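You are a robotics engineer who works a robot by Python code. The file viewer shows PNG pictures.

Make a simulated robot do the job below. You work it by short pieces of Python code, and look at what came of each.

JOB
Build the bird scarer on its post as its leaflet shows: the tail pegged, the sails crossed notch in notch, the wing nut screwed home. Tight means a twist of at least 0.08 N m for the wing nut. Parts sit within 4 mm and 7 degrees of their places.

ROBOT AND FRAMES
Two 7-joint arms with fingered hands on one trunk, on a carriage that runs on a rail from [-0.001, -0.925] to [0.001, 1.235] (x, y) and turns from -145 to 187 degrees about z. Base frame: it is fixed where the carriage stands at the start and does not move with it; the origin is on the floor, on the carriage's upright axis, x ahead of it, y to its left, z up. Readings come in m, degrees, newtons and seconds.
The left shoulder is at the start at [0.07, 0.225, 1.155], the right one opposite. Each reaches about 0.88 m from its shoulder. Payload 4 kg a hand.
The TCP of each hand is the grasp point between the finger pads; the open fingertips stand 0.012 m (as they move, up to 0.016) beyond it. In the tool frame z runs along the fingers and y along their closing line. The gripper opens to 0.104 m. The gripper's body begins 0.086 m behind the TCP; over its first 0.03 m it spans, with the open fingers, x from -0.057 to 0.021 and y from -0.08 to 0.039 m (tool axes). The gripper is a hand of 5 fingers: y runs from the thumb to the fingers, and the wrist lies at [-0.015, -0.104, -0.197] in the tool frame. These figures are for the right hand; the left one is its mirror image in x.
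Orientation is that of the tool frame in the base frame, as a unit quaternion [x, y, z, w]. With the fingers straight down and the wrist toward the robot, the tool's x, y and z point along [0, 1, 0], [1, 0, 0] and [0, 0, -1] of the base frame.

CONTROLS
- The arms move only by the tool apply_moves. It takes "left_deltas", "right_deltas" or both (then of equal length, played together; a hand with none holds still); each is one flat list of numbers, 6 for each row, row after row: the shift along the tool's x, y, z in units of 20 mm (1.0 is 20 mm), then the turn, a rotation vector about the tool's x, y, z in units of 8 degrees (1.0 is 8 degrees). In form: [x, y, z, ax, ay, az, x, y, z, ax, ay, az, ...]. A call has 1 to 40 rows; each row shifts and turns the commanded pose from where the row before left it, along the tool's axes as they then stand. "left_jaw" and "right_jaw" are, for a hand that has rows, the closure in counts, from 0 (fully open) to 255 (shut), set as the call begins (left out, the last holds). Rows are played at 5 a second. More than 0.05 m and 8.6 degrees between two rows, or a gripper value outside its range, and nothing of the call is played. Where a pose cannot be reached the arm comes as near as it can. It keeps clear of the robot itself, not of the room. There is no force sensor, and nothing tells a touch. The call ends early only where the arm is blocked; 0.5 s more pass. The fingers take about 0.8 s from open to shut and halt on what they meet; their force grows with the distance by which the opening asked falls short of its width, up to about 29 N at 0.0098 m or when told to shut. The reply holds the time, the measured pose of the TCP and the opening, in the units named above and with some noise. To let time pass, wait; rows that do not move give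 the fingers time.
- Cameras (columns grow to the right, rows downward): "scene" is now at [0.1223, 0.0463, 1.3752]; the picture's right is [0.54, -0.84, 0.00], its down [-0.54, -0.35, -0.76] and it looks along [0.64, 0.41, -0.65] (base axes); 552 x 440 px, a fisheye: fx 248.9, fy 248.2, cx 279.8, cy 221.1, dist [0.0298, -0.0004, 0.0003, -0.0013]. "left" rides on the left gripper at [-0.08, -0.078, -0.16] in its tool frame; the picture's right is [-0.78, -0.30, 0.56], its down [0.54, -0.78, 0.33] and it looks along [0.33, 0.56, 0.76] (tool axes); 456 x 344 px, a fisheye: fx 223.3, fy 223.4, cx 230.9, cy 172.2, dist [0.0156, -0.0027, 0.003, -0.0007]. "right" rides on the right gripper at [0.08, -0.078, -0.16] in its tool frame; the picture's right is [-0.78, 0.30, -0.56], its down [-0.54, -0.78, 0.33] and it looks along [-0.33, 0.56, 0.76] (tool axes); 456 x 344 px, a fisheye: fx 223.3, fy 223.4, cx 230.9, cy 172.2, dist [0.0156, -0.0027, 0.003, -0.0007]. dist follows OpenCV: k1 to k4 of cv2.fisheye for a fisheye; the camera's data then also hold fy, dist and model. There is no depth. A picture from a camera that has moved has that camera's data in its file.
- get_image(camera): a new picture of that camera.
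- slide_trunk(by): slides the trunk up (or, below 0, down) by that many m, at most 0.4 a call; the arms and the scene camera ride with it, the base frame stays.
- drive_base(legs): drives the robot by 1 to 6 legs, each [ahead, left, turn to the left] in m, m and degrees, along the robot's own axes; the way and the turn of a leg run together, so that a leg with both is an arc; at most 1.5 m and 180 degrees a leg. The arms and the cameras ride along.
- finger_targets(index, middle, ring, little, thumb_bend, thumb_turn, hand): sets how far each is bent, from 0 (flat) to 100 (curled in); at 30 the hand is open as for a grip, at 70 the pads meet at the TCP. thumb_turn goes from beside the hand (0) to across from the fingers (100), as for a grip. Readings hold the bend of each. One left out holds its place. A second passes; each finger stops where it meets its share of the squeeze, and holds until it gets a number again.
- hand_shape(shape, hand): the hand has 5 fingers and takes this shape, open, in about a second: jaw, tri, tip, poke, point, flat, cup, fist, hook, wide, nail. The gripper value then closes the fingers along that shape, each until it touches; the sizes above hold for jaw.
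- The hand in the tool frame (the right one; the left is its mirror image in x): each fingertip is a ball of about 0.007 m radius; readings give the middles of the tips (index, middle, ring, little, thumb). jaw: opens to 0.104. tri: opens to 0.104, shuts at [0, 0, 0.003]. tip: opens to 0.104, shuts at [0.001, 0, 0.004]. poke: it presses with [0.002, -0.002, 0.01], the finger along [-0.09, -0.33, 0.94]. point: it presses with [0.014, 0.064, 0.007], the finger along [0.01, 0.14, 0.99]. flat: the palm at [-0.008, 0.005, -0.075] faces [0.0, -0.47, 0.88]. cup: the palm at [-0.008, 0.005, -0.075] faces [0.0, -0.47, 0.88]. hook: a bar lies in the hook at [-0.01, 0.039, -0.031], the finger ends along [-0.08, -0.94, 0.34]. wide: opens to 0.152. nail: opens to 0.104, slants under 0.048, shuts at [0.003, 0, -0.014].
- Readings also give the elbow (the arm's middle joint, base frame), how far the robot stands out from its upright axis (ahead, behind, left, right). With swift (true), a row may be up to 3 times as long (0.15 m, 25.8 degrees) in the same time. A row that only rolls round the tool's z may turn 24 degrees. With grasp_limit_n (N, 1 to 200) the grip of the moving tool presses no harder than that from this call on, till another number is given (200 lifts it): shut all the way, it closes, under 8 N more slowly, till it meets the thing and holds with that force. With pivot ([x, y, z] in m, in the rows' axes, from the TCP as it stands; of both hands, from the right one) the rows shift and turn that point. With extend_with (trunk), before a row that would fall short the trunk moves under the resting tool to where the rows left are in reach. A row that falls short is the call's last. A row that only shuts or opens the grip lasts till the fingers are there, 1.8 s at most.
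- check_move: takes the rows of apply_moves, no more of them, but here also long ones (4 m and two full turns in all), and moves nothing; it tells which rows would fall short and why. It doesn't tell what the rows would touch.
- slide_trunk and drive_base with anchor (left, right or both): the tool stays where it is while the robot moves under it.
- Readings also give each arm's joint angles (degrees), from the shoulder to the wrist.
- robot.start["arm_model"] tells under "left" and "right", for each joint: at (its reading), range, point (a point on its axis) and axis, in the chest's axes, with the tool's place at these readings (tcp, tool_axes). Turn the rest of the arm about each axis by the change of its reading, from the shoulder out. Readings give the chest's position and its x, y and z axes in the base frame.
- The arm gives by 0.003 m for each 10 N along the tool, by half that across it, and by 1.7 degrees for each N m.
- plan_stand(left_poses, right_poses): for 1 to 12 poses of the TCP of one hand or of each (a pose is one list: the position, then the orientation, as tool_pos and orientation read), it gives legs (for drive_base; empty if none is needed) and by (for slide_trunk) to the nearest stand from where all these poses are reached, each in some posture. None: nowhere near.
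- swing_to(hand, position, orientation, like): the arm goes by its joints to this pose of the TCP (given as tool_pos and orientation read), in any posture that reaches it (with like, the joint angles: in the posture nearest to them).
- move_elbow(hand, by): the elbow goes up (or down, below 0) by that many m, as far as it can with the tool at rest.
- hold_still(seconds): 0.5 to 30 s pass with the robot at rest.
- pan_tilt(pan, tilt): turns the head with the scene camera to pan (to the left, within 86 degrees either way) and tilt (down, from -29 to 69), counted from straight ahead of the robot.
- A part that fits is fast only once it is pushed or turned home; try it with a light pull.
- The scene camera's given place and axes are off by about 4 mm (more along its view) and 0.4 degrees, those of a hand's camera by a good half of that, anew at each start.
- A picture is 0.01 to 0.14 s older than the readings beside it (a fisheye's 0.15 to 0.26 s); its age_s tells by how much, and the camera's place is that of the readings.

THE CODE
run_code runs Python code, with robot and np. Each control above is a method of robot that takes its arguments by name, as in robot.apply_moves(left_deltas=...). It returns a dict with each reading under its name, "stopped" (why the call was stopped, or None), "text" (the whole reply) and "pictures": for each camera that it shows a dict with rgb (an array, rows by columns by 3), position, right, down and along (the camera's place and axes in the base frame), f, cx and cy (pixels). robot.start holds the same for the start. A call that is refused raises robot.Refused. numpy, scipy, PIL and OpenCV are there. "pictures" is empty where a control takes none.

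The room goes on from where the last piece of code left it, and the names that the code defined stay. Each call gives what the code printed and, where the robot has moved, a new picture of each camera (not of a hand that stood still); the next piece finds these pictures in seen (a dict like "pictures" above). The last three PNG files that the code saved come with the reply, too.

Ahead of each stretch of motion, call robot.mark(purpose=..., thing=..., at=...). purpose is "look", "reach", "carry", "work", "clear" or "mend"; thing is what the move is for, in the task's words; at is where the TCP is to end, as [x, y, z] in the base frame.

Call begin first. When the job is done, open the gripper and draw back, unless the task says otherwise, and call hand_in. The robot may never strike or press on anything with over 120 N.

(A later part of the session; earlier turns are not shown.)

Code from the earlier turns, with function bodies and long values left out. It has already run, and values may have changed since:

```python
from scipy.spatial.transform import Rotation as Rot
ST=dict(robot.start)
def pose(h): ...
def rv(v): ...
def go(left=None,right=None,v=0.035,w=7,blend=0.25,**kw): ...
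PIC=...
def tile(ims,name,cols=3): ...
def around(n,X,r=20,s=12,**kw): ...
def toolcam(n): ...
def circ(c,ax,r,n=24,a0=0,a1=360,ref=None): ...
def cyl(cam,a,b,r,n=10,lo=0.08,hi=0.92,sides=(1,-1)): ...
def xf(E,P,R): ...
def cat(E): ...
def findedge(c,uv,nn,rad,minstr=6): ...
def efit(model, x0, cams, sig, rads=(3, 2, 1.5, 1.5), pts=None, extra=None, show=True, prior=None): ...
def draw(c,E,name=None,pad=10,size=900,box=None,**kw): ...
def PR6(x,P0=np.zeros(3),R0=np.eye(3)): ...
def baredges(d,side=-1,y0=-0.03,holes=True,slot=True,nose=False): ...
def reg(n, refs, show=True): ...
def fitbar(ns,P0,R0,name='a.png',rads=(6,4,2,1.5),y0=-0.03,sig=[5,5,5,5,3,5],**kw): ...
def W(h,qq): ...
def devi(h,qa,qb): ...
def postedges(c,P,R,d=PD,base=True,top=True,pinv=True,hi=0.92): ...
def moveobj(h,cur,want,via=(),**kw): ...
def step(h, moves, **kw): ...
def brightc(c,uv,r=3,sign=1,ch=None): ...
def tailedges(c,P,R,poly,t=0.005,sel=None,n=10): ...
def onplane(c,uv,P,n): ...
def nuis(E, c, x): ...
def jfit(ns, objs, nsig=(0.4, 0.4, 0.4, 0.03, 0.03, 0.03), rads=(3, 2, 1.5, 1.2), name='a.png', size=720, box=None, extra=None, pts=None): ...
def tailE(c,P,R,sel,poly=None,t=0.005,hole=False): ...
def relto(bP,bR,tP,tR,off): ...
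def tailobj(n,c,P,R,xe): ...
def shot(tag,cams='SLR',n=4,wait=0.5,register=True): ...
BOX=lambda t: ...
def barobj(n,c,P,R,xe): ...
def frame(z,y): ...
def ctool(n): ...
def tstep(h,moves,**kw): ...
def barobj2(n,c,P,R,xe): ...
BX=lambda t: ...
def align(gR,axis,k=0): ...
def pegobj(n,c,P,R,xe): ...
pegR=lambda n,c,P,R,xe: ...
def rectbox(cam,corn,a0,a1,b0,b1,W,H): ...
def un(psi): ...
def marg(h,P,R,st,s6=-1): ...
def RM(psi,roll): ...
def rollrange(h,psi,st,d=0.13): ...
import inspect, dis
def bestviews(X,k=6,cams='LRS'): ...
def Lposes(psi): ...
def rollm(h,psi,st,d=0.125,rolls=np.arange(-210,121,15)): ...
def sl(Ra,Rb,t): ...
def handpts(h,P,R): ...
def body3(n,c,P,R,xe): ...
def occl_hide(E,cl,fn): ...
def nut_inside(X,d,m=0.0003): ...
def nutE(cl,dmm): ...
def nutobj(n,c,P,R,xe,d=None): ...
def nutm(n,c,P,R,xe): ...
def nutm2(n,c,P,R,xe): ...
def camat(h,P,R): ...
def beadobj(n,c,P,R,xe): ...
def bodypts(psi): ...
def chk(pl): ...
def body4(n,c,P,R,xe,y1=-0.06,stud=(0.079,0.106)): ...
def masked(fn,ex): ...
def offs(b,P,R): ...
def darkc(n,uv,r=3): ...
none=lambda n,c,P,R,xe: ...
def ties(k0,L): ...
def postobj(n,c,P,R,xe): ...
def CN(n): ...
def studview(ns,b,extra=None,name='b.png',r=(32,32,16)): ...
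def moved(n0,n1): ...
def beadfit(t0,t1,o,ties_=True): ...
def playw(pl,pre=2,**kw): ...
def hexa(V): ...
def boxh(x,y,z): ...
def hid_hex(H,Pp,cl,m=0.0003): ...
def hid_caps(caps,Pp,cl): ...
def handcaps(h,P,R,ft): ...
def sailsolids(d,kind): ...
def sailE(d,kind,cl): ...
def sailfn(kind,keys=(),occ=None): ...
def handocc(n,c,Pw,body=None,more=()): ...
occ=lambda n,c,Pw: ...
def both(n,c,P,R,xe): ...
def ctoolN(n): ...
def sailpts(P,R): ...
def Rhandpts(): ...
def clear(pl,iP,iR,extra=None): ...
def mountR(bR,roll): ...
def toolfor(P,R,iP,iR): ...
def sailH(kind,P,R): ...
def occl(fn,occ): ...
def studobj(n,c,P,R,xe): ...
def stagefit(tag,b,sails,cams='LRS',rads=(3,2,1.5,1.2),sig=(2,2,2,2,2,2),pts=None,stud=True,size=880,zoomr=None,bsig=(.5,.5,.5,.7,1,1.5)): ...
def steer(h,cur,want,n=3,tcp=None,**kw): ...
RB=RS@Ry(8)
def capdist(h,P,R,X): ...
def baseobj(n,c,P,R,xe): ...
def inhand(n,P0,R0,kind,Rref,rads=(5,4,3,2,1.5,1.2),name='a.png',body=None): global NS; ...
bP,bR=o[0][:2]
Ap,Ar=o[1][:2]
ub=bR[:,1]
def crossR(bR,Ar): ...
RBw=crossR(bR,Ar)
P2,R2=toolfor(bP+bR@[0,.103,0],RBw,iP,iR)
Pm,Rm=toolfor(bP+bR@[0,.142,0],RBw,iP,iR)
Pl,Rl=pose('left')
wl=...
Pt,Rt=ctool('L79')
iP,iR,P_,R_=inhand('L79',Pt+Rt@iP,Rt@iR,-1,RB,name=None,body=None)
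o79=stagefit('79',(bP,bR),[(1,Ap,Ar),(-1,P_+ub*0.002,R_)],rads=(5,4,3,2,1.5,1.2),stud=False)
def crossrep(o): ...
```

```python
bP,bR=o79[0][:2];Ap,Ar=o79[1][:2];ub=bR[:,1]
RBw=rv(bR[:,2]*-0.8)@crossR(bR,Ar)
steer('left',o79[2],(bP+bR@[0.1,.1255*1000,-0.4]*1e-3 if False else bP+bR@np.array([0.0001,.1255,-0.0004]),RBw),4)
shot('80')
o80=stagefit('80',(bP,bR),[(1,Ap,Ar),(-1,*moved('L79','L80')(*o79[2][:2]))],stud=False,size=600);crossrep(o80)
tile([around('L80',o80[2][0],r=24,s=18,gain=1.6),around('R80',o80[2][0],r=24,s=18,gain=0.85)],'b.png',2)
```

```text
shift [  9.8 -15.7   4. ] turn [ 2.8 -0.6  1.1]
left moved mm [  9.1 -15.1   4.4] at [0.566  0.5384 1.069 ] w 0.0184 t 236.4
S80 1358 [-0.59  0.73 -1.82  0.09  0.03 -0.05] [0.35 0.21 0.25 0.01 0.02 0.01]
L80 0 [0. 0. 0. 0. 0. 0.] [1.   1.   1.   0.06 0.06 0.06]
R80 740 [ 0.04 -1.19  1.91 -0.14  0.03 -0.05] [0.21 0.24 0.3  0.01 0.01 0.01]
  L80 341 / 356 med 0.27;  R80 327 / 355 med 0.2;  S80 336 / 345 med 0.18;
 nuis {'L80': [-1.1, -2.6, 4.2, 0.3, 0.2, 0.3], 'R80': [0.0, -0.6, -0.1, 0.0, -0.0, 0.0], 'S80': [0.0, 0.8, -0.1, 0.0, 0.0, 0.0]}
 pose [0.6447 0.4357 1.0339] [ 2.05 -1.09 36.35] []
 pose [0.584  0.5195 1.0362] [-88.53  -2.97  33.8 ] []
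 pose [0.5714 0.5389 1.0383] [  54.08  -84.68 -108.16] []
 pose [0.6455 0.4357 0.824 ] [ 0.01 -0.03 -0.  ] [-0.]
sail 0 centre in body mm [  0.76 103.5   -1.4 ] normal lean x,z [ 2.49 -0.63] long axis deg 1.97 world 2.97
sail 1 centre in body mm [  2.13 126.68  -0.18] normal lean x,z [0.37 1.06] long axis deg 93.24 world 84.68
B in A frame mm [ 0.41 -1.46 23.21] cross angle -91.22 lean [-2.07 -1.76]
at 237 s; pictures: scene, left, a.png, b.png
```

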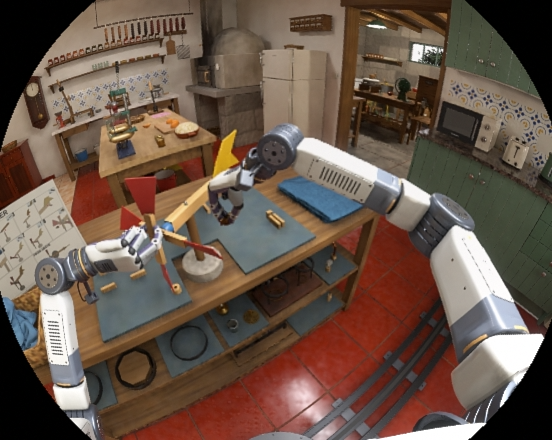

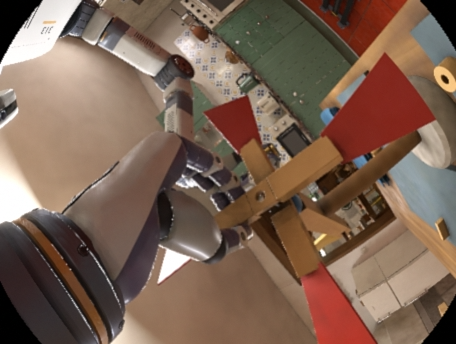

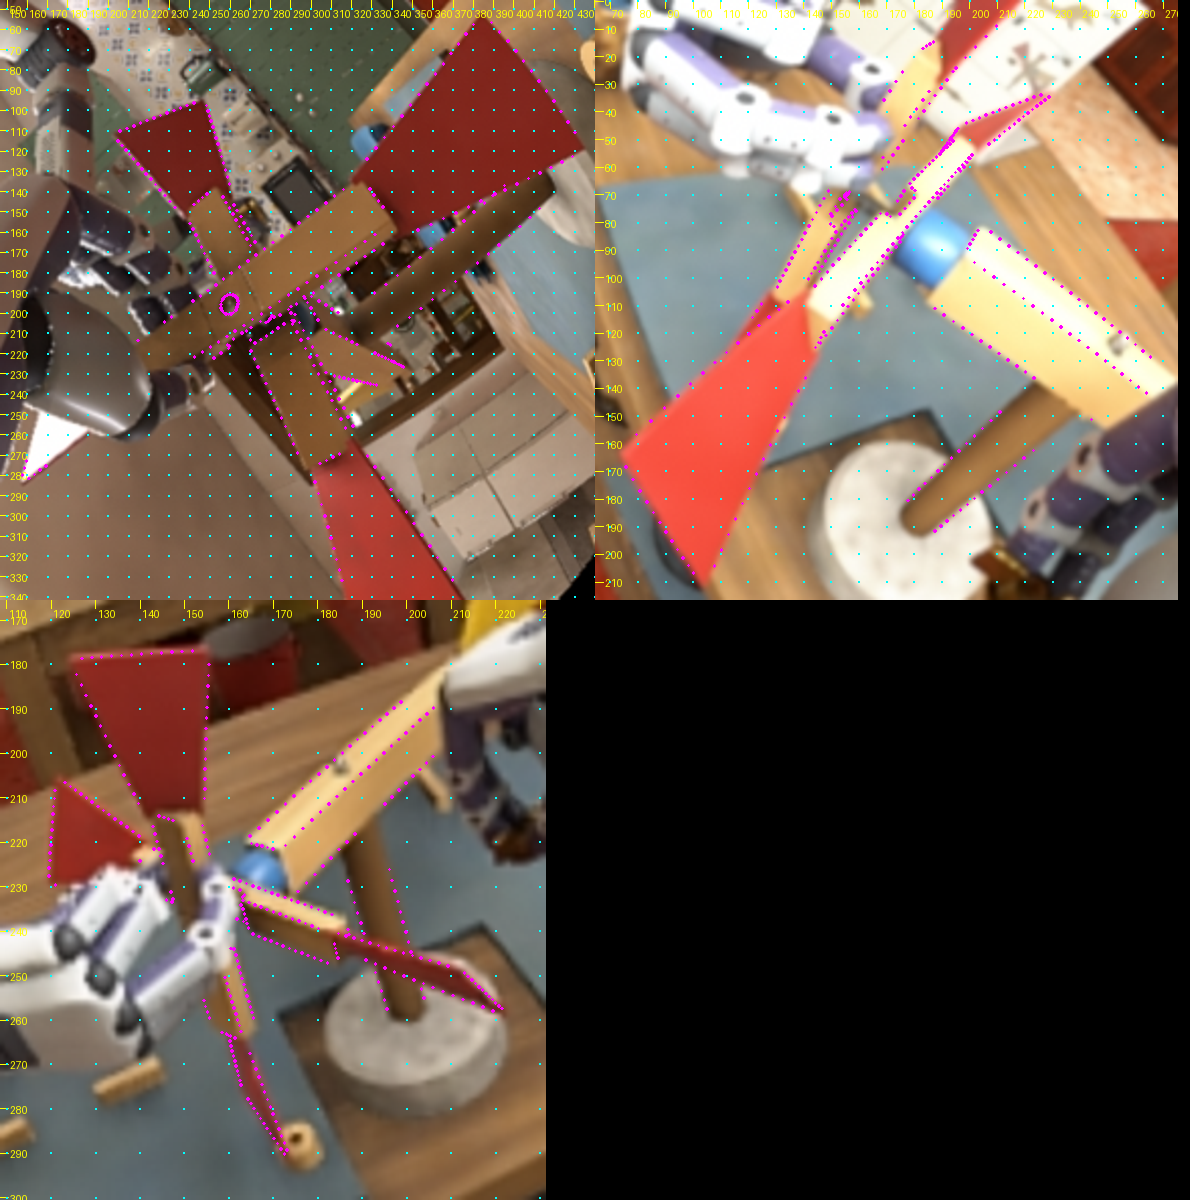

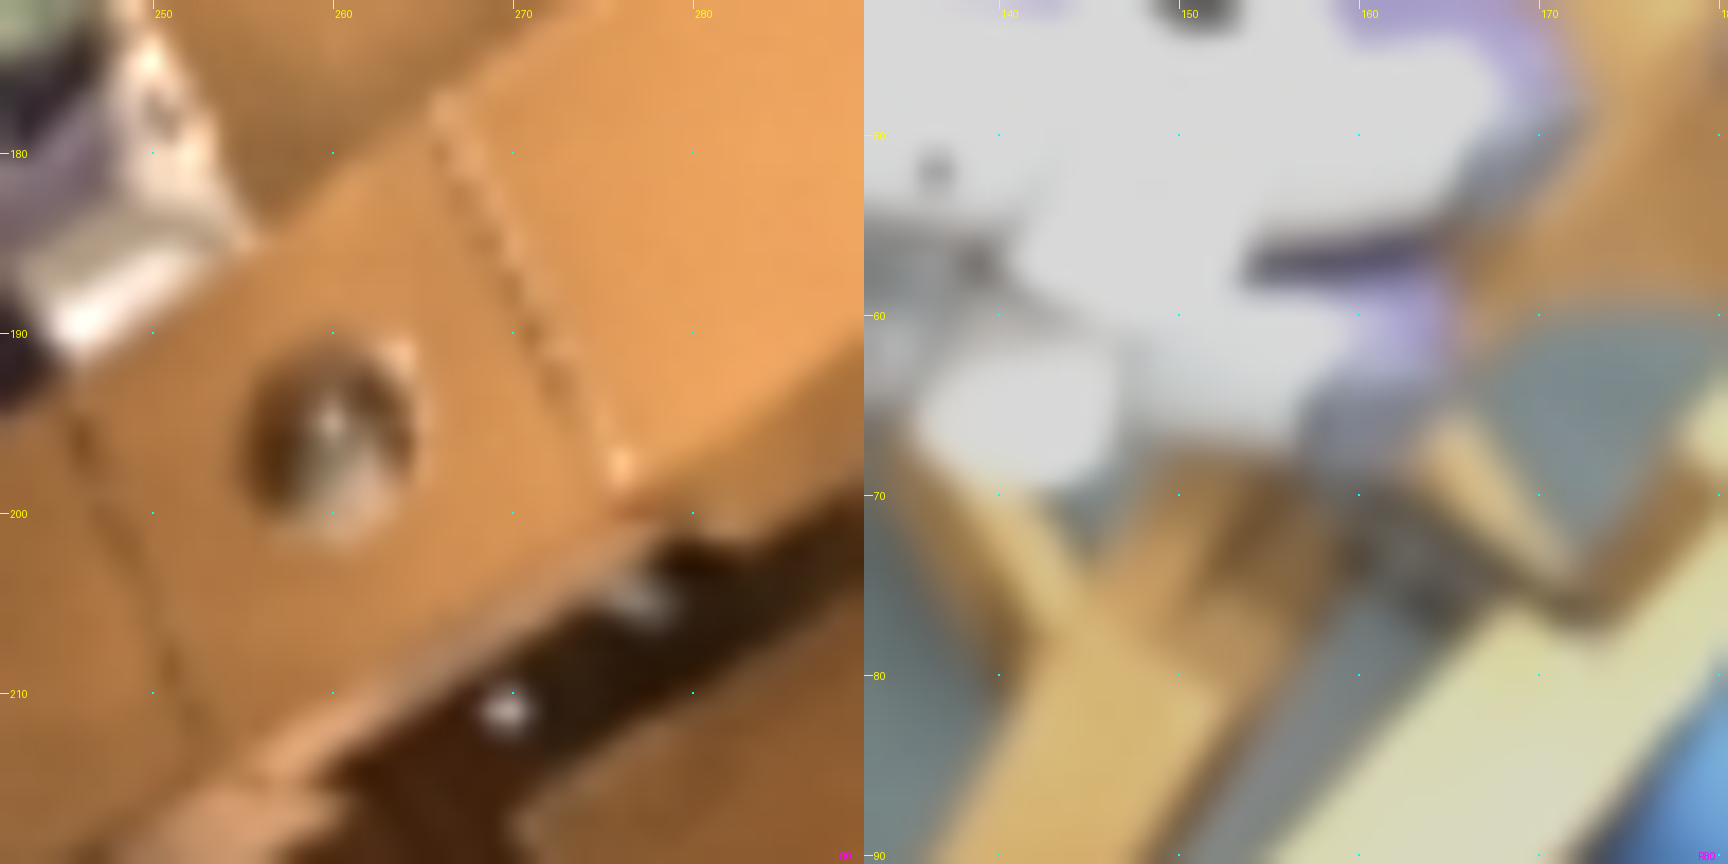

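```python
o80=stagefit('80',(bP,bR),[(1,*o80[1][:2]),(-1,*o80[2][:2])],stud=False,size=880,rads=(2,1.5,1.2,1.2));crossrep(o80)
Pt,Rt=ctoolN('L80');print('in tool (3 views)',Rt.T@(o80[2][0]-Pt)*1000,Rot.from_matrix(Rt.T@o80[2][1]@RB).as_rotvec(degrees=True))
Pt,Rt=ctool('L80');_=inhand('L80',Pt+Rt@iP,Rt@iR,-1,RB,name=None)
for t in ('79','80'): s=PIC['L'+t]['st'];print(s['left_tool_pos'],np.round(Rot.from_quat(s['left_orientation']).as_rotvec(degrees=True),2),s['left_fingertips'])
print(np.round(Rot.from_matrix(bR.T@moved('L79','L80')(np.zeros(3))[1]@bR).as_rotvec(degrees=True),2))
```

```text
L80 302 / 354 med 0.28;  R80 327 / 357 med 0.19;  S80 336 / 341 med 0.18;
 nuis {'L80': [-1.6, -2.6, 1.4, -0.1, 0.2, 0.4], 'R80': [-0.1, -0.7, -0.1, 0.0, -0.0, 0.0], 'S80': [-0.1, 0.8, 0.3, 0.0, -0.0, 0.0]}
 pose [0.6444 0.4357 1.0342] [ 2.31 -1.63 36.44] []
 pose [0.5841 0.5197 1.0355] [-88.76  -2.74  33.86] []
 pose [0.5715 0.5389 1.0398] [  53.69  -84.6  -107.75] []
 pose [0.6455 0.4357 0.824 ] [ 0.01 -0.04 -0.  ] [-0.]
sail 0 centre in body mm [  1.47 103.36  -2.97] normal lean x,z [ 2.55 -1.14] long axis deg 1.21 world 2.74
sail 1 centre in body mm [  2.83 126.39   0.37] normal lean x,z [0.46 0.88] long axis deg 92.75 world 84.6
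B in A frame mm [ 0.41 -3.78 23.  ] cross angle -91.5 lean [-2.05 -2.06]
in tool (3 views) [-27.5963  -0.9108   2.2977] [ 1.1641  1.9825 -0.1299]
  L80 132 / 135 med 0.2;
 nuis {'L80': [0.0, 0.0, 0.0, 0.0, -0.0, 0.0]}
 pose [0.5715 0.5359 1.0415] [  51.61  -84.43 -103.52] []
in tool [-27.5506  -0.6019   2.9639] [2.856  1.6144 0.2442]
tips in sail [[19.0, -15.6, 2.0], [37.1, -14.7, 4.2], [27.8, 18.0, 1.2]]
[0.5569, 0.5535, 1.0646] [ 88.17 -49.47  97.89] [[-0.0085, 0.015, 0.0039], [0.0097, 0.0142, 0.0036], [0.0247, -0.0052, -0.0658], [0.0367, -0.0057, -0.0702], [-0.0012, -0.0173, 0.0028]]
[0.5659, 0.5385, 1.0691] [ 90.77 -51.74  98.94] [[-0.0085, 0.015, 0.0039], [0.0097, 0.0142, 0.0036], [0.0247, -0.0052, -0.0658], [0.0367, -0.0057, -0.0702], [0.0003, -0.0186, 0.004]]
[ 2.11 -2.19  1.59]
at 237 s; pictures: a.png
```

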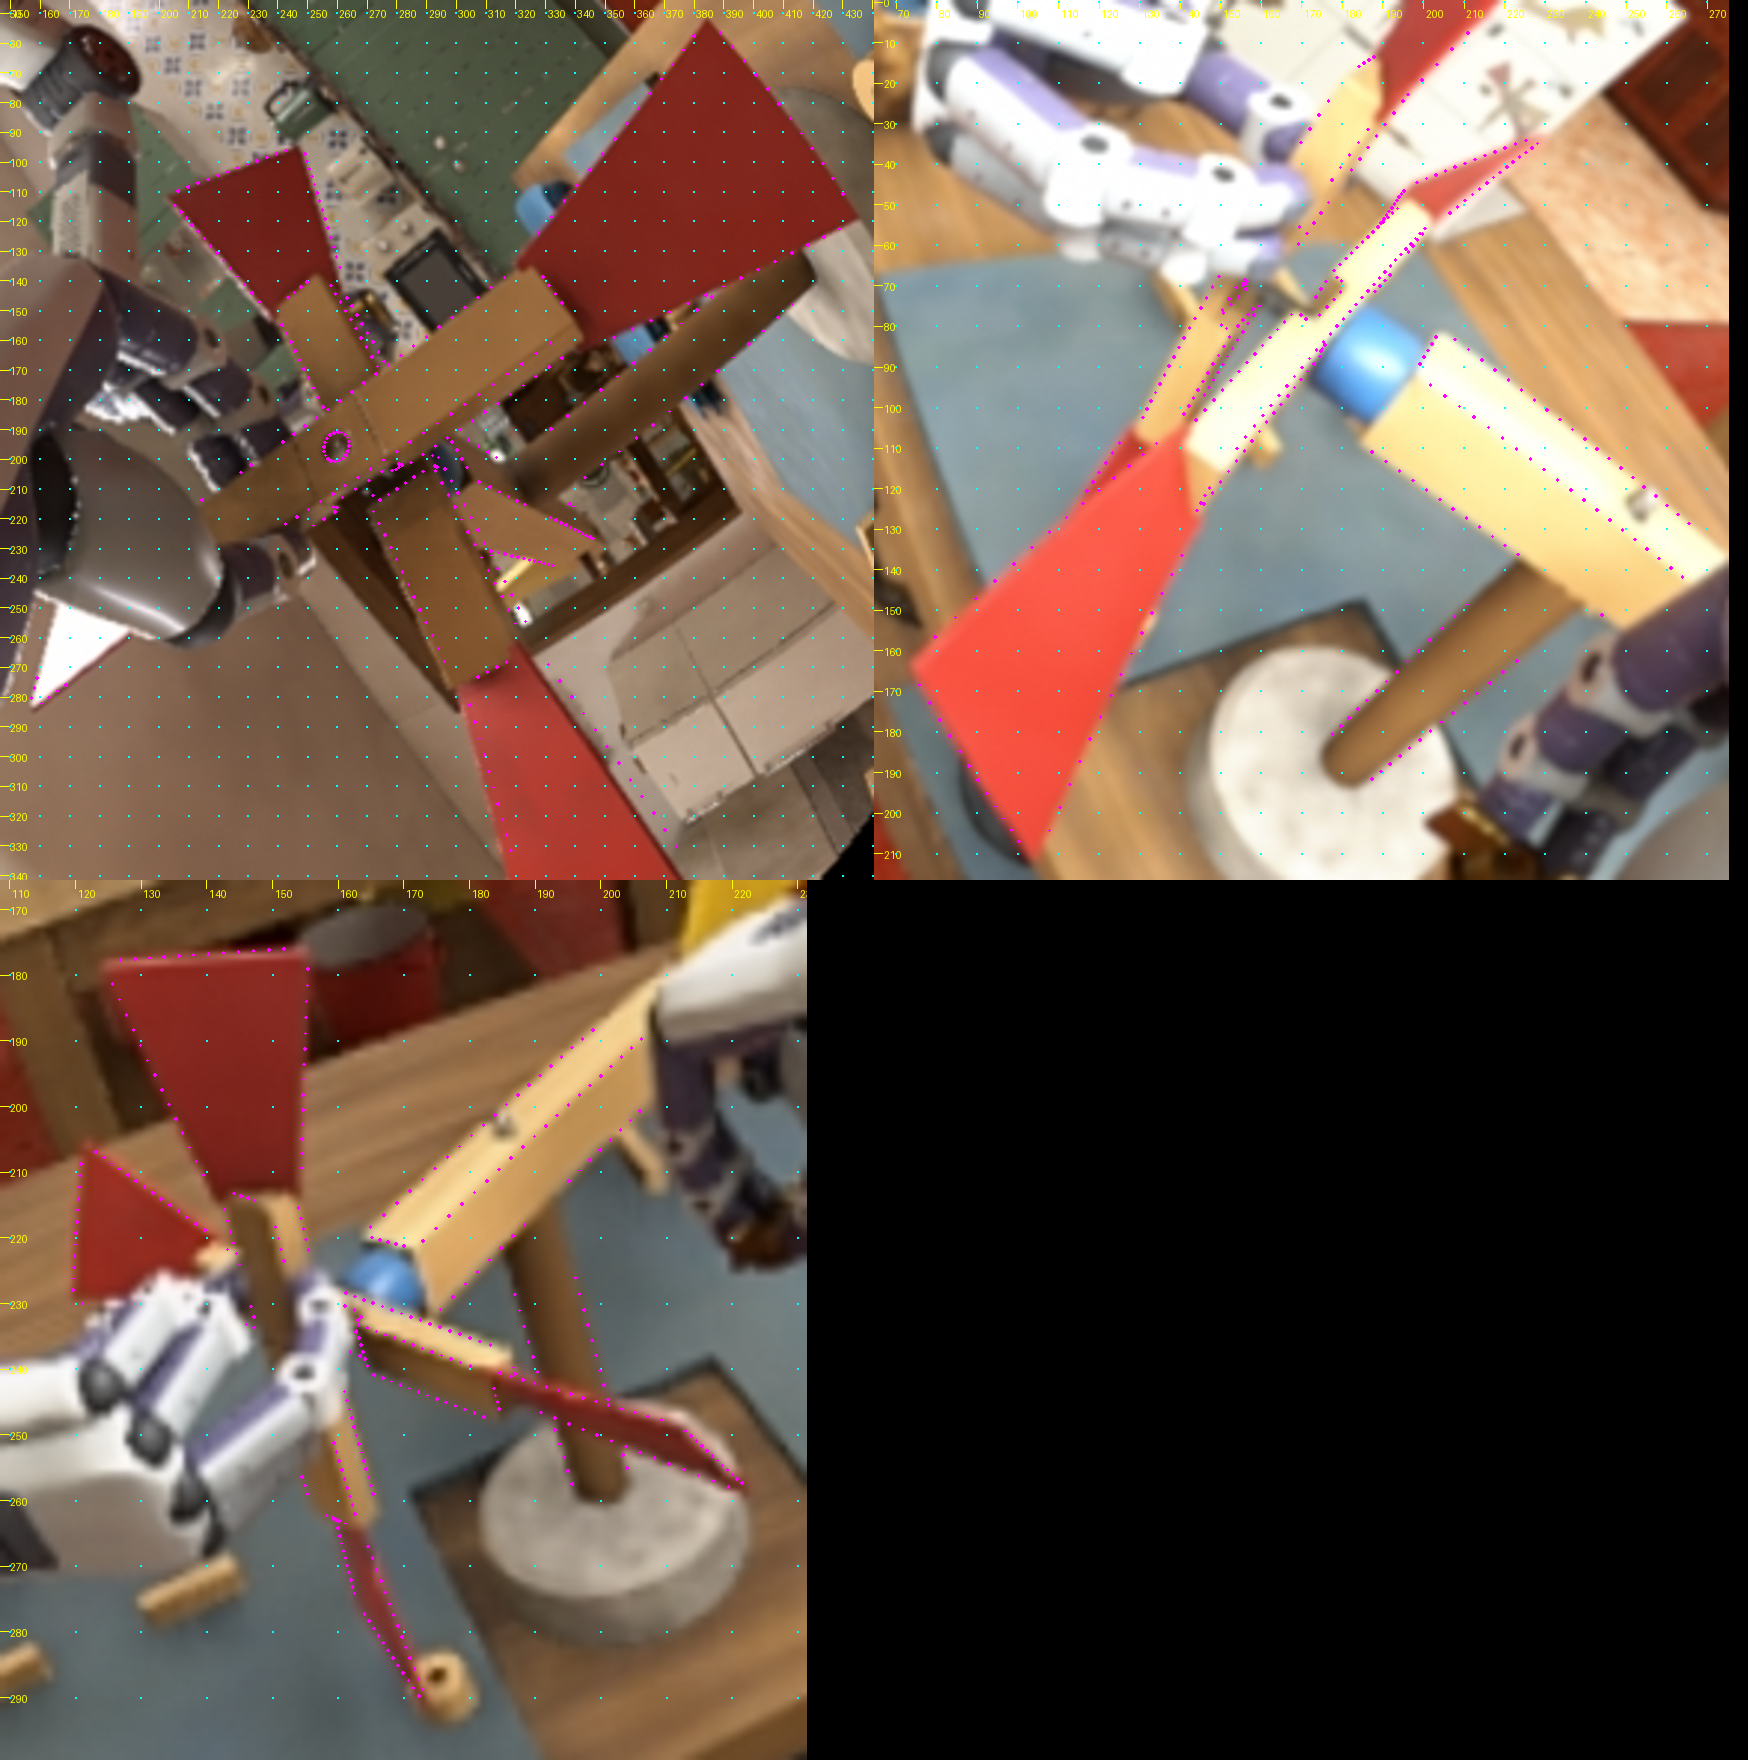

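```python
src=open('jfit_src.py').read()
src=src.replace("with contextlib.redirect_stdout(b_): x=efit(m,x0,cams,sg,rads=rads,pts=pf)","xi=np.array(x0,float)\n    for i,n in enumerate(ns): xi[k0+6*i:k0+6*i+6]=NU0.get(n[0],0)\n    with contextlib.redirect_stdout(b_): x=efit(m,xi,cams,sg,rads=rads,pts=pf,prior=x0)")
open('jfit_src2.py','w').write(src);exec(compile(src,'jfit_src2.py','exec'))
src=inspect.getsource(stagefit).replace("objs.append((P,R,sig,","objs.append((P,R,sig[i] if isinstance(sig,list) else sig,")
open('stage_src.py','w').write(src);exec(compile(src,'stage_src.py','exec'))
TI=(.05,.05,.05,.02,.02,.02);FR=(2,2,2,2,2,2)
NU0={'L':[-1.3,-2.4,3.8,0.25,0.15,0.3],'R':[0,-.5,-.1,0,0,0],'S':[0,.8,0,0,0,0]}
B0_=moved('L79','L80')(*o79[2][:2])
for it in range(2):
    o80=stagefit('80',(bP,bR),[(1,Ap,Ar),(-1,*B0_)],stud=False,size=880,rads=(3,2,1.5,1.2),sig=[TI,FR],bsig=TI);crossrep(o80);B0_=o80[2][:2];NU0={n[0]:v for n,v in NU.items()}
```

```text
L80 342 / 356 med 0.27;  R80 326 / 355 med 0.2;  S80 334 / 345 med 0.18;
 nuis {'L80': [-1.1, -2.7, 3.2, 0.1, 0.2, 0.3], 'R80': [0.1, -0.7, -0.4, -0.0, -0.0, 0.0], 'S80': [-0.1, 0.8, -0.1, 0.0, 0.0, 0.0]}
 pose [0.6449 0.4357 1.0339] [ 2.06 -1.06 36.13] []
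 pose [0.5839 0.5196 1.0367] [-88.54  -3.03  33.76] []
 pose [0.5713 0.539  1.0388] [  53.81  -84.67 -108.  ] []
 pose [0.6454 0.4358 0.824 ] [ 0.   -0.03 -0.  ] [-0.]
sail 0 centre in body mm [  0.26 103.69  -1.  ] normal lean x,z [ 2.32 -0.65] long axis deg 2.06 world 3.03
sail 1 centre in body mm [  1.55 126.86   0.28] normal lean x,z [0.26 1.08] long axis deg 93.26 world 84.67
B in A frame mm [ 0.4  -1.52 23.18] cross angle -91.16 lean [-2.  -1.8]
  L80 339 / 353 med 0.27;  R80 327 / 353 med 0.2;  S80 330 / 342 med 0.18;
 nuis {'L80': [-1.1, -2.7, 3.2, 0.1, 0.2, 0.3], 'R80': [0.1, -0.8, -0.3, -0.0, -0.0, 0.0], 'S80': [-0.1, 0.8, -0.1, 0.0, 0.0, 0.0]}
 pose [0.6449 0.4357 1.0339] [ 2.06 -1.06 36.13] []
 pose [0.5839 0.5196 1.0367] [-88.54  -3.03  33.76] []
 pose [0.5713 0.539  1.0388] [  53.72  -84.67 -107.86] []
 pose [0.6454 0.4358 0.824 ] [ 0.01 -0.03 -0.  ] [-0.]
sail 0 centre in body mm [  0.27 103.69  -1.  ] normal lean x,z [ 2.32 -0.65] long axis deg 2.06 world 3.03
sail 1 centre in body mm [  1.57 126.87   0.28] normal lean x,z [0.21 1.08] long axis deg 93.25 world 84.67
B in A frame mm [ 0.42 -1.53 23.19] cross angle -91.15 lean [-2.05 -1.81]
at 237 s; pictures: a.png
```

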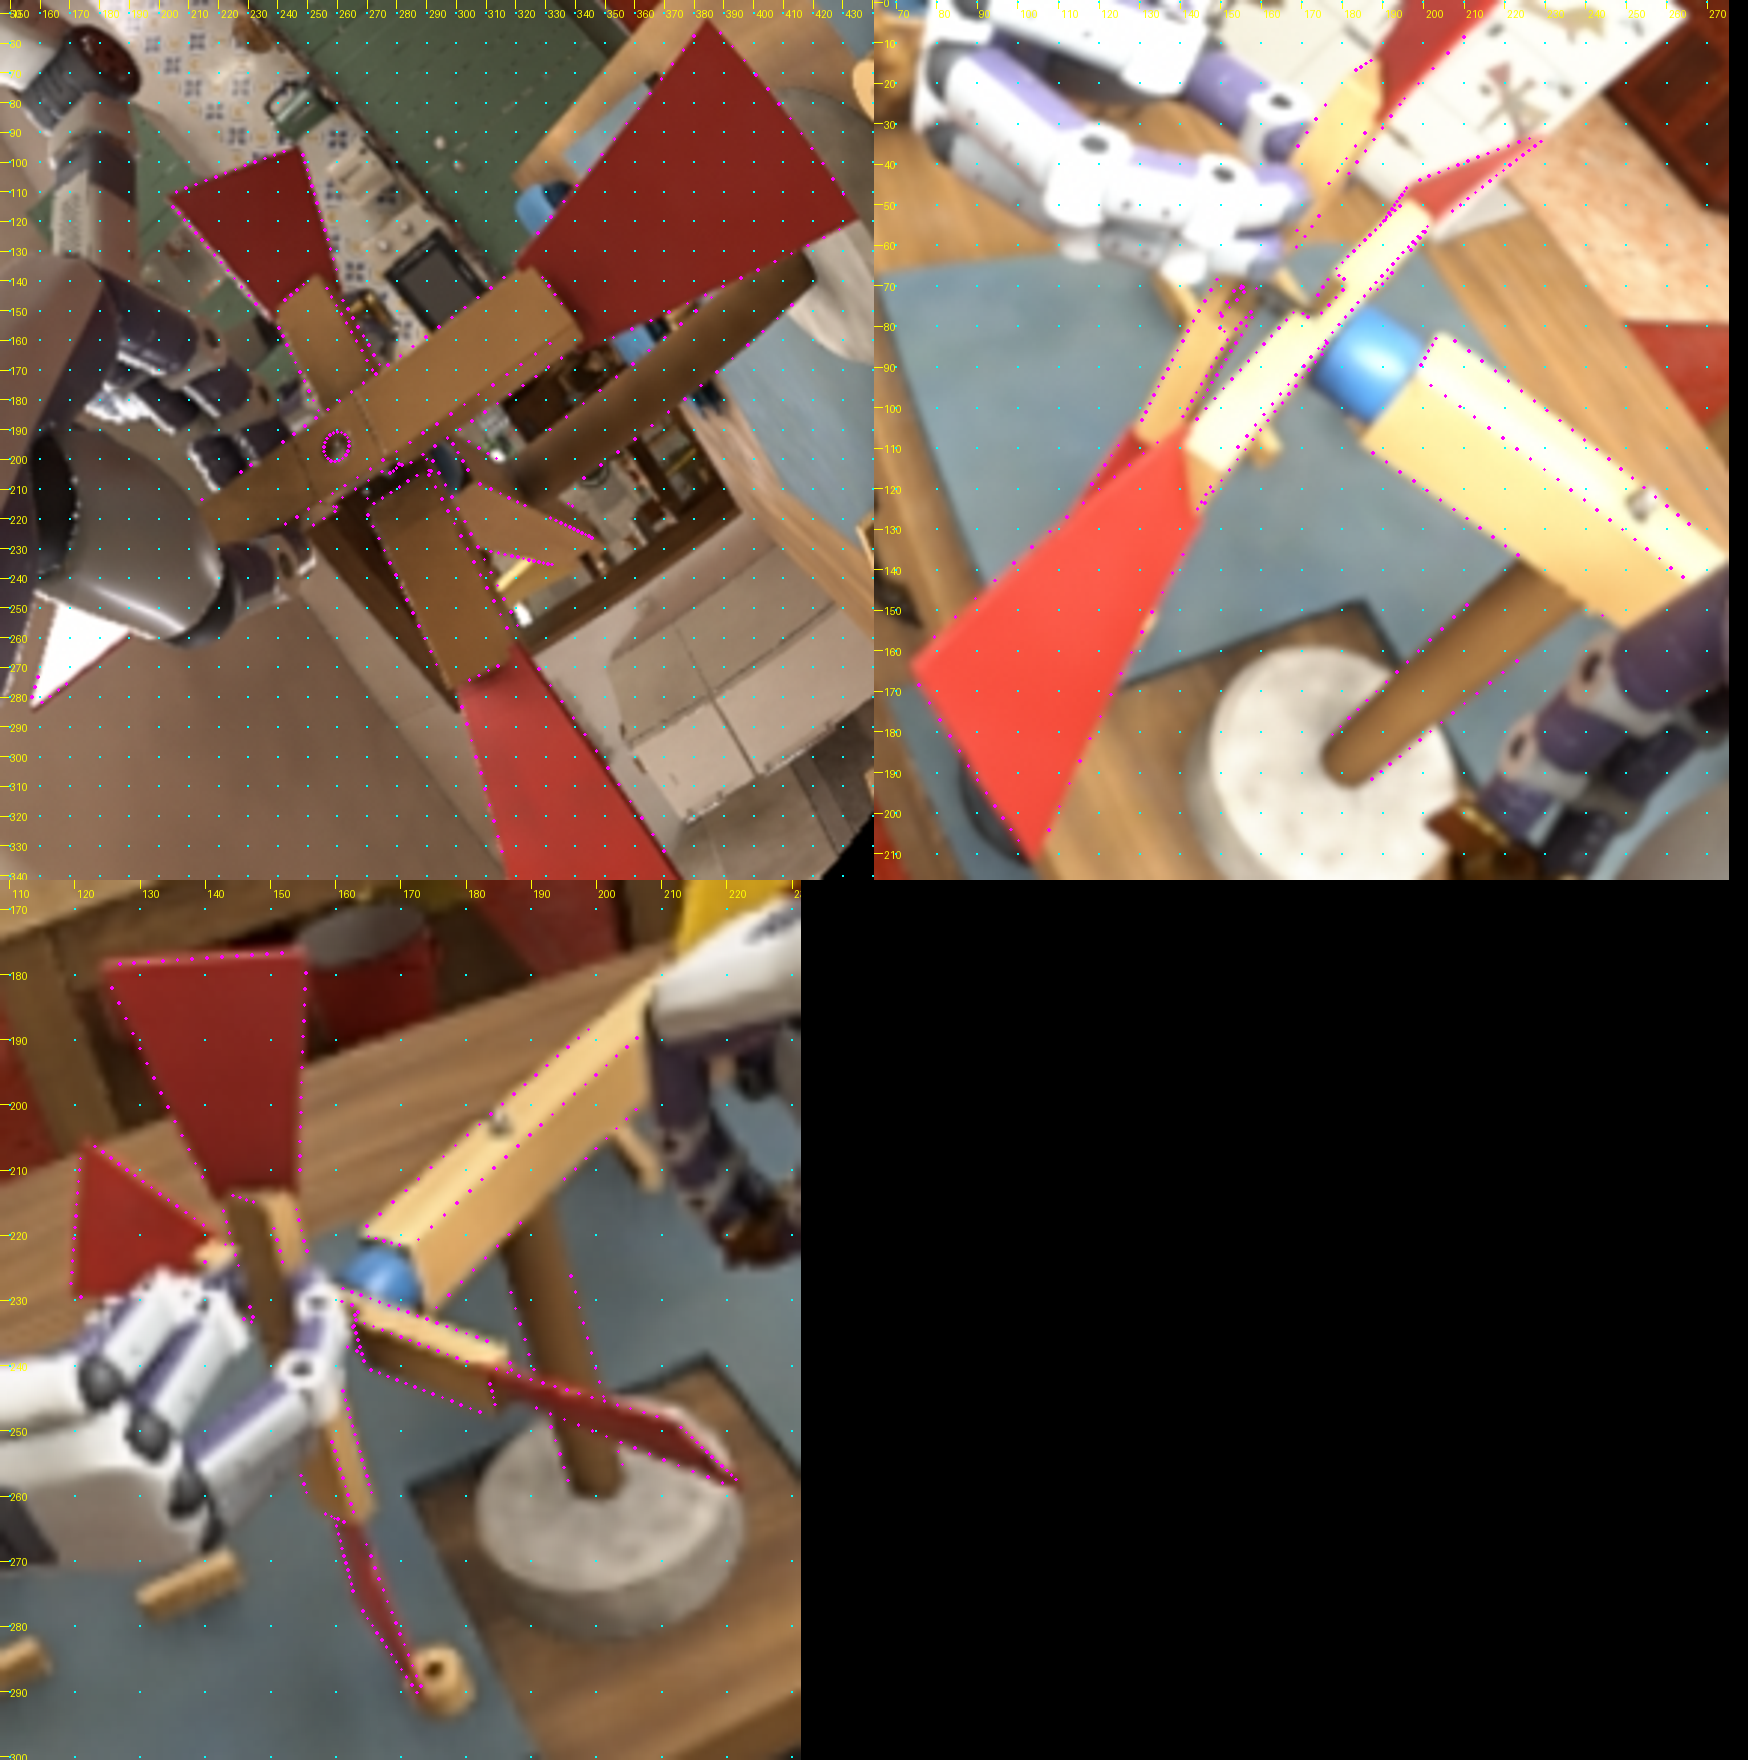

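```python
RBw=rv(bR[:,2]*-0.8)@crossR(bR,Ar)
steer('left',o80[2],(bP+bR@np.array([0.0002,.1235,-0.0005]),RBw),2)
shot('81')
o81=stagefit('81',(bP,bR),[(1,Ap,Ar),(-1,*moved('L80','L81')(*o80[2][:2]))],stud=False,size=500,rads=(3,2,1.5,1.2),sig=[(.2,.2,.2,.1,.1,.1),FR],bsig=(.1,.1,.1,.1,.1,.1));crossrep(o81);NU0={n[0]:v for n,v in NU.items()}
tile([around('L81',o81[2][0],r=24,s=18,gain=1.6),around('R81',o81[2][0],r=24,s=18,gain=0.85)],'b.png',2)
```

```text
shift [ 1.1 -2.6 -0.9] turn [-1.6  0.4 -0.6]
left moved mm [ 1.9 -2.8 -0.9] at [0.5678 0.5357 1.0682] w 0.0184 t 237.8
S81 1364 [-0.64  0.41 -1.7   0.07  0.02 -0.06] [0.33 0.2  0.25 0.01 0.02 0.01]
L81 0 [0. 0. 0. 0. 0. 0.] [1.   1.   1.   0.06 0.06 0.06]
R81 719 [ 0.55 -0.72  1.48 -0.13 -0.02 -0.04] [0.22 0.26 0.31 0.02 0.01 0.02]
  L81 337 / 352 med 0.3;  R81 316 / 330 med 0.21;  S81 328 / 335 med 0.17;
 nuis {'L81': [-0.5, -2.2, 3.5, 0.2, 0.0, 0.2], 'R81': [-0.1, -1.1, -0.0, -0.0, -0.0, 0.0], 'S81': [-0.1, 0.9, 0.1, 0.0, 0.0, 0.0]}
 pose [0.6449 0.4357 1.0339] [ 2.05 -1.04 36.15] []
 pose [0.5838 0.5195 1.0367] [-88.52  -3.03  33.79] []
 pose [0.5717 0.5353 1.0377] [  55.93  -86.42 -110.75] []
 pose [0.6451 0.4358 0.824 ] [ 0.01 -0.03 -0.  ] [-0.1]
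sail 0 centre in body mm [  0.21 103.71  -0.93] normal lean x,z [ 2.31 -0.62] long axis deg 2.08 world 3.03
sail 1 centre in body mm [ -0.3  123.62  -0.71] normal lean x,z [ 0.96 -0.06] long axis deg 91.96 world 86.42
B in A frame mm [-1.29 -0.48 19.87] cross angle -89.89 lean [-1.32 -0.6 ]
at 238 s; pictures: scene, a.png, b.png
```

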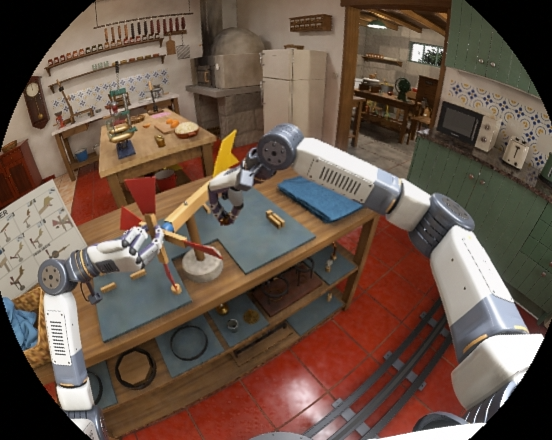

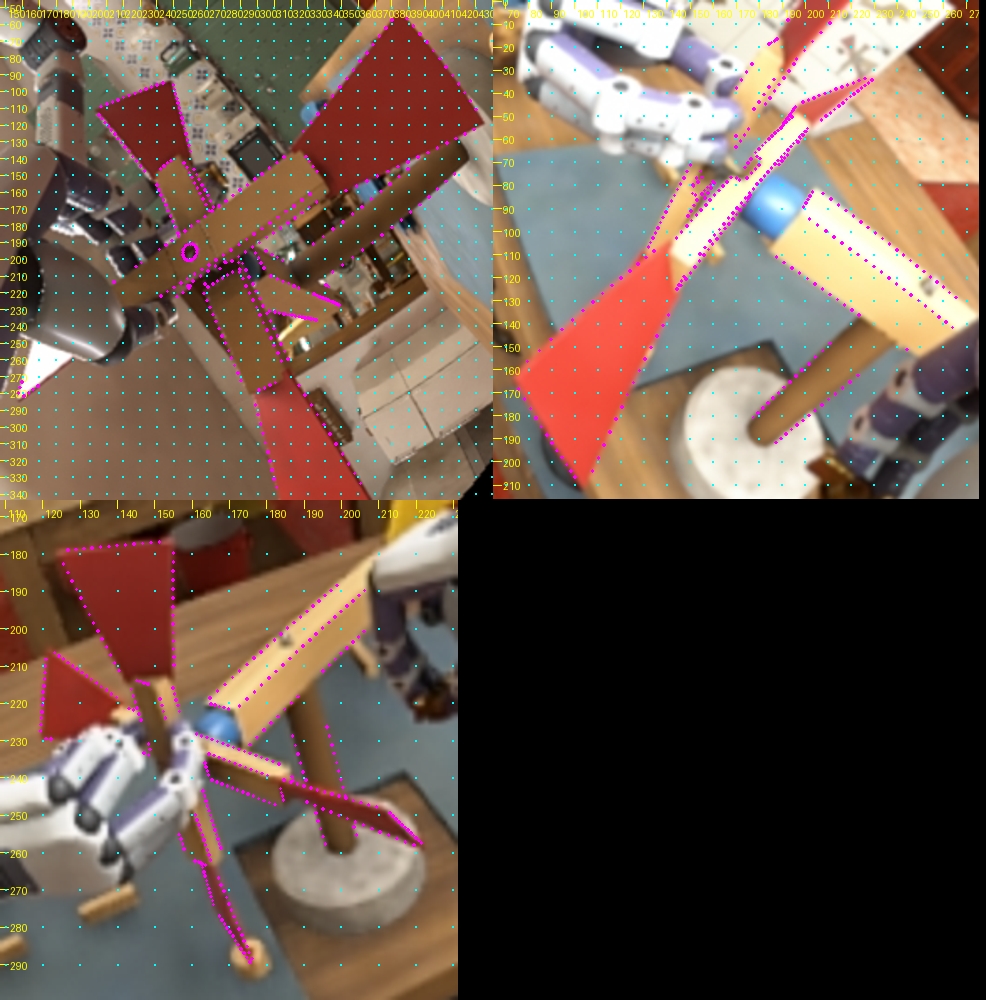

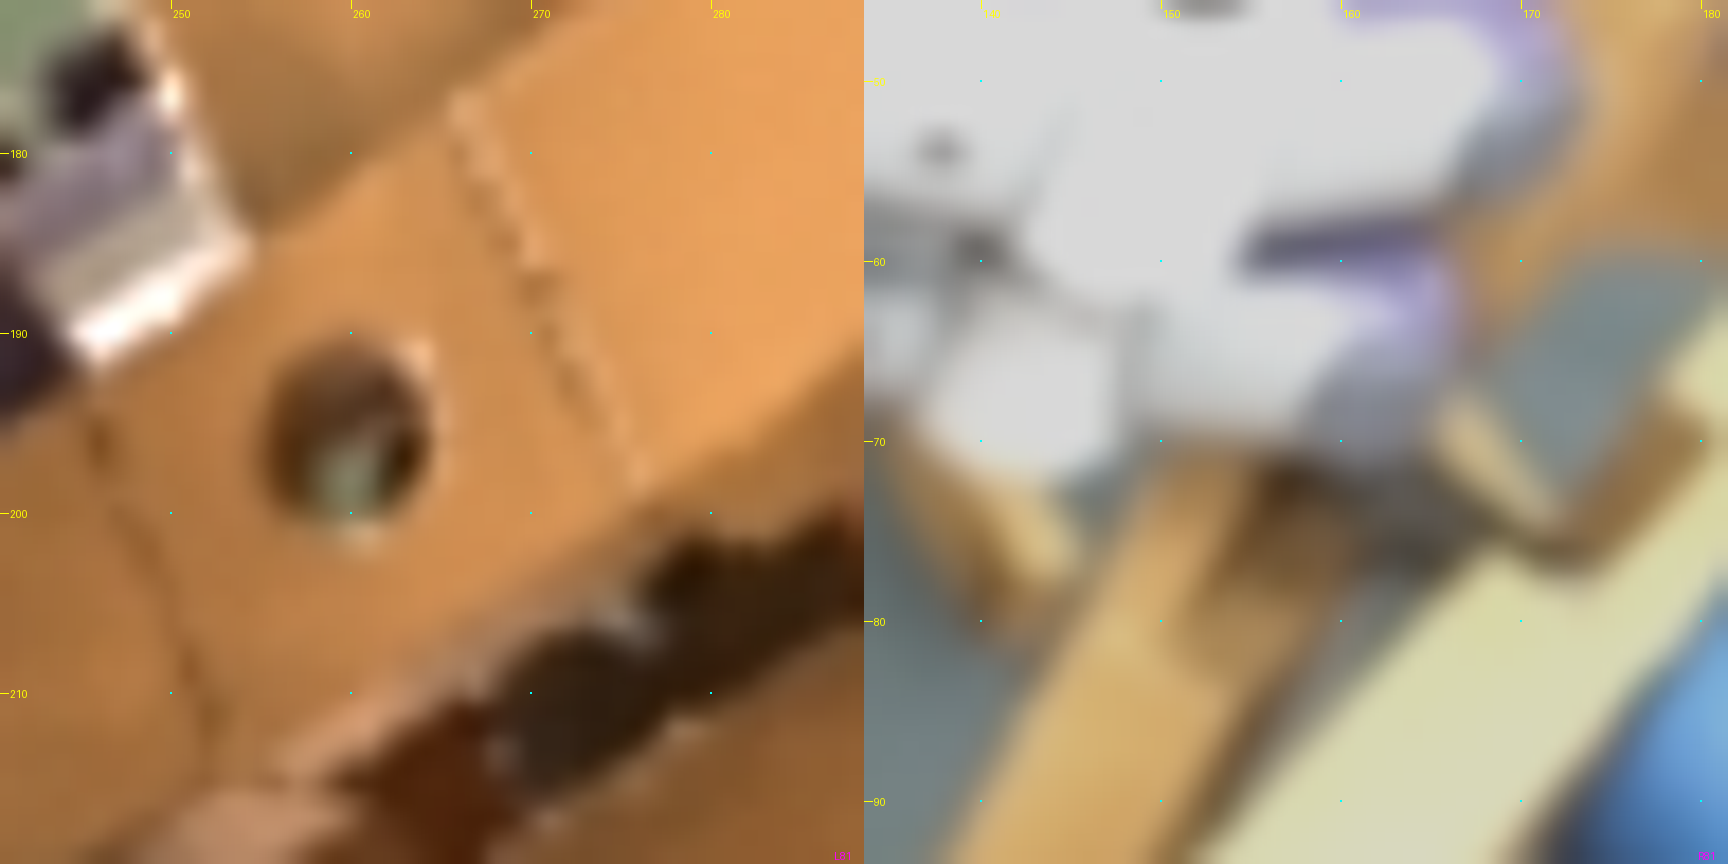

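```python
step('left',[(bR@[0.5,-1.2,0.15],[0,0,0],1),(bR@[0,-5.8,0],[0,0,0],3)])
shot('82')
def fitAB(t0,t1,o,size=500,sA=(.5,.5,.5,.5,.5,.5),sb=(.2,.2,.2,.3,.3,.5)):
    global NU0
    o=stagefit(t1,o[0][:2],[(1,*o[1][:2]),(-1,*moved('L'+t0,'L'+t1)(*o[2][:2]))],stud=False,size=size,rads=(3,2,1.5,1.2),sig=[sA,FR],bsig=sb);crossrep(o);NU0={n[0]:v for n,v in NU.items()}
    tile([around('L'+t1,o[2][0],r=24,s=18,gain=1.6),around('R'+t1,o[2][0],r=24,s=18,gain=0.85)],'b.png',2);return o
o82=fitAB('81','82',o81)
```

```text
left moved mm [ 4.  -4.1  1.9] at [0.5719 0.5311 1.0697] w 0.0184 t 239.3
S82 1292 [-0.44  0.46 -1.93  0.08  0.02 -0.05] [0.37 0.21 0.26 0.01 0.02 0.01]
L82 11 [-0.03  0.11 -0.   -0.02 -0.    0.01] [0.99 0.98 1.   0.05 0.06 0.05]
R82 794 [ 0.15 -0.92  1.84 -0.12  0.01 -0.03] [0.2  0.24 0.32 0.01 0.01 0.01]
  L82 335 / 350 med 0.3;  R82 302 / 315 med 0.19;  S82 318 / 326 med 0.18;
 nuis {'L82': [0.6, -2.9, 3.3, 0.2, 0.0, 0.0], 'R82': [0.1, -0.7, -0.3, 0.0, 0.0, -0.0], 'S82': [0.0, 0.7, -0.2, 0.0, -0.0, 0.0]}
 pose [0.6449 0.4357 1.0339] [ 1.99 -0.96 36.18] []
 pose [0.5838 0.5194 1.0365] [-88.52  -2.98  33.8 ] []
 pose [0.5757 0.5299 1.0369] [  57.    -86.38 -111.7 ] []
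 pose [0.6453 0.4357 0.824 ] [ 0.01 -0.03 -0.  ] [-0.]
sail 0 centre in body mm [  0.12 103.66  -0.96] normal lean x,z [ 2.32 -0.55] long axis deg 2.11 world 2.98
sail 1 centre in body mm [ -0.21 116.98  -1.08] normal lean x,z [ 0.85 -0.04] long axis deg 92.1 world 86.38
B in A frame mm [-0.87 -0.05 13.3 ] cross angle -90.0 lean [-1.45 -0.57]
at 240 s; pictures: scene, left, a.png, b.png
```

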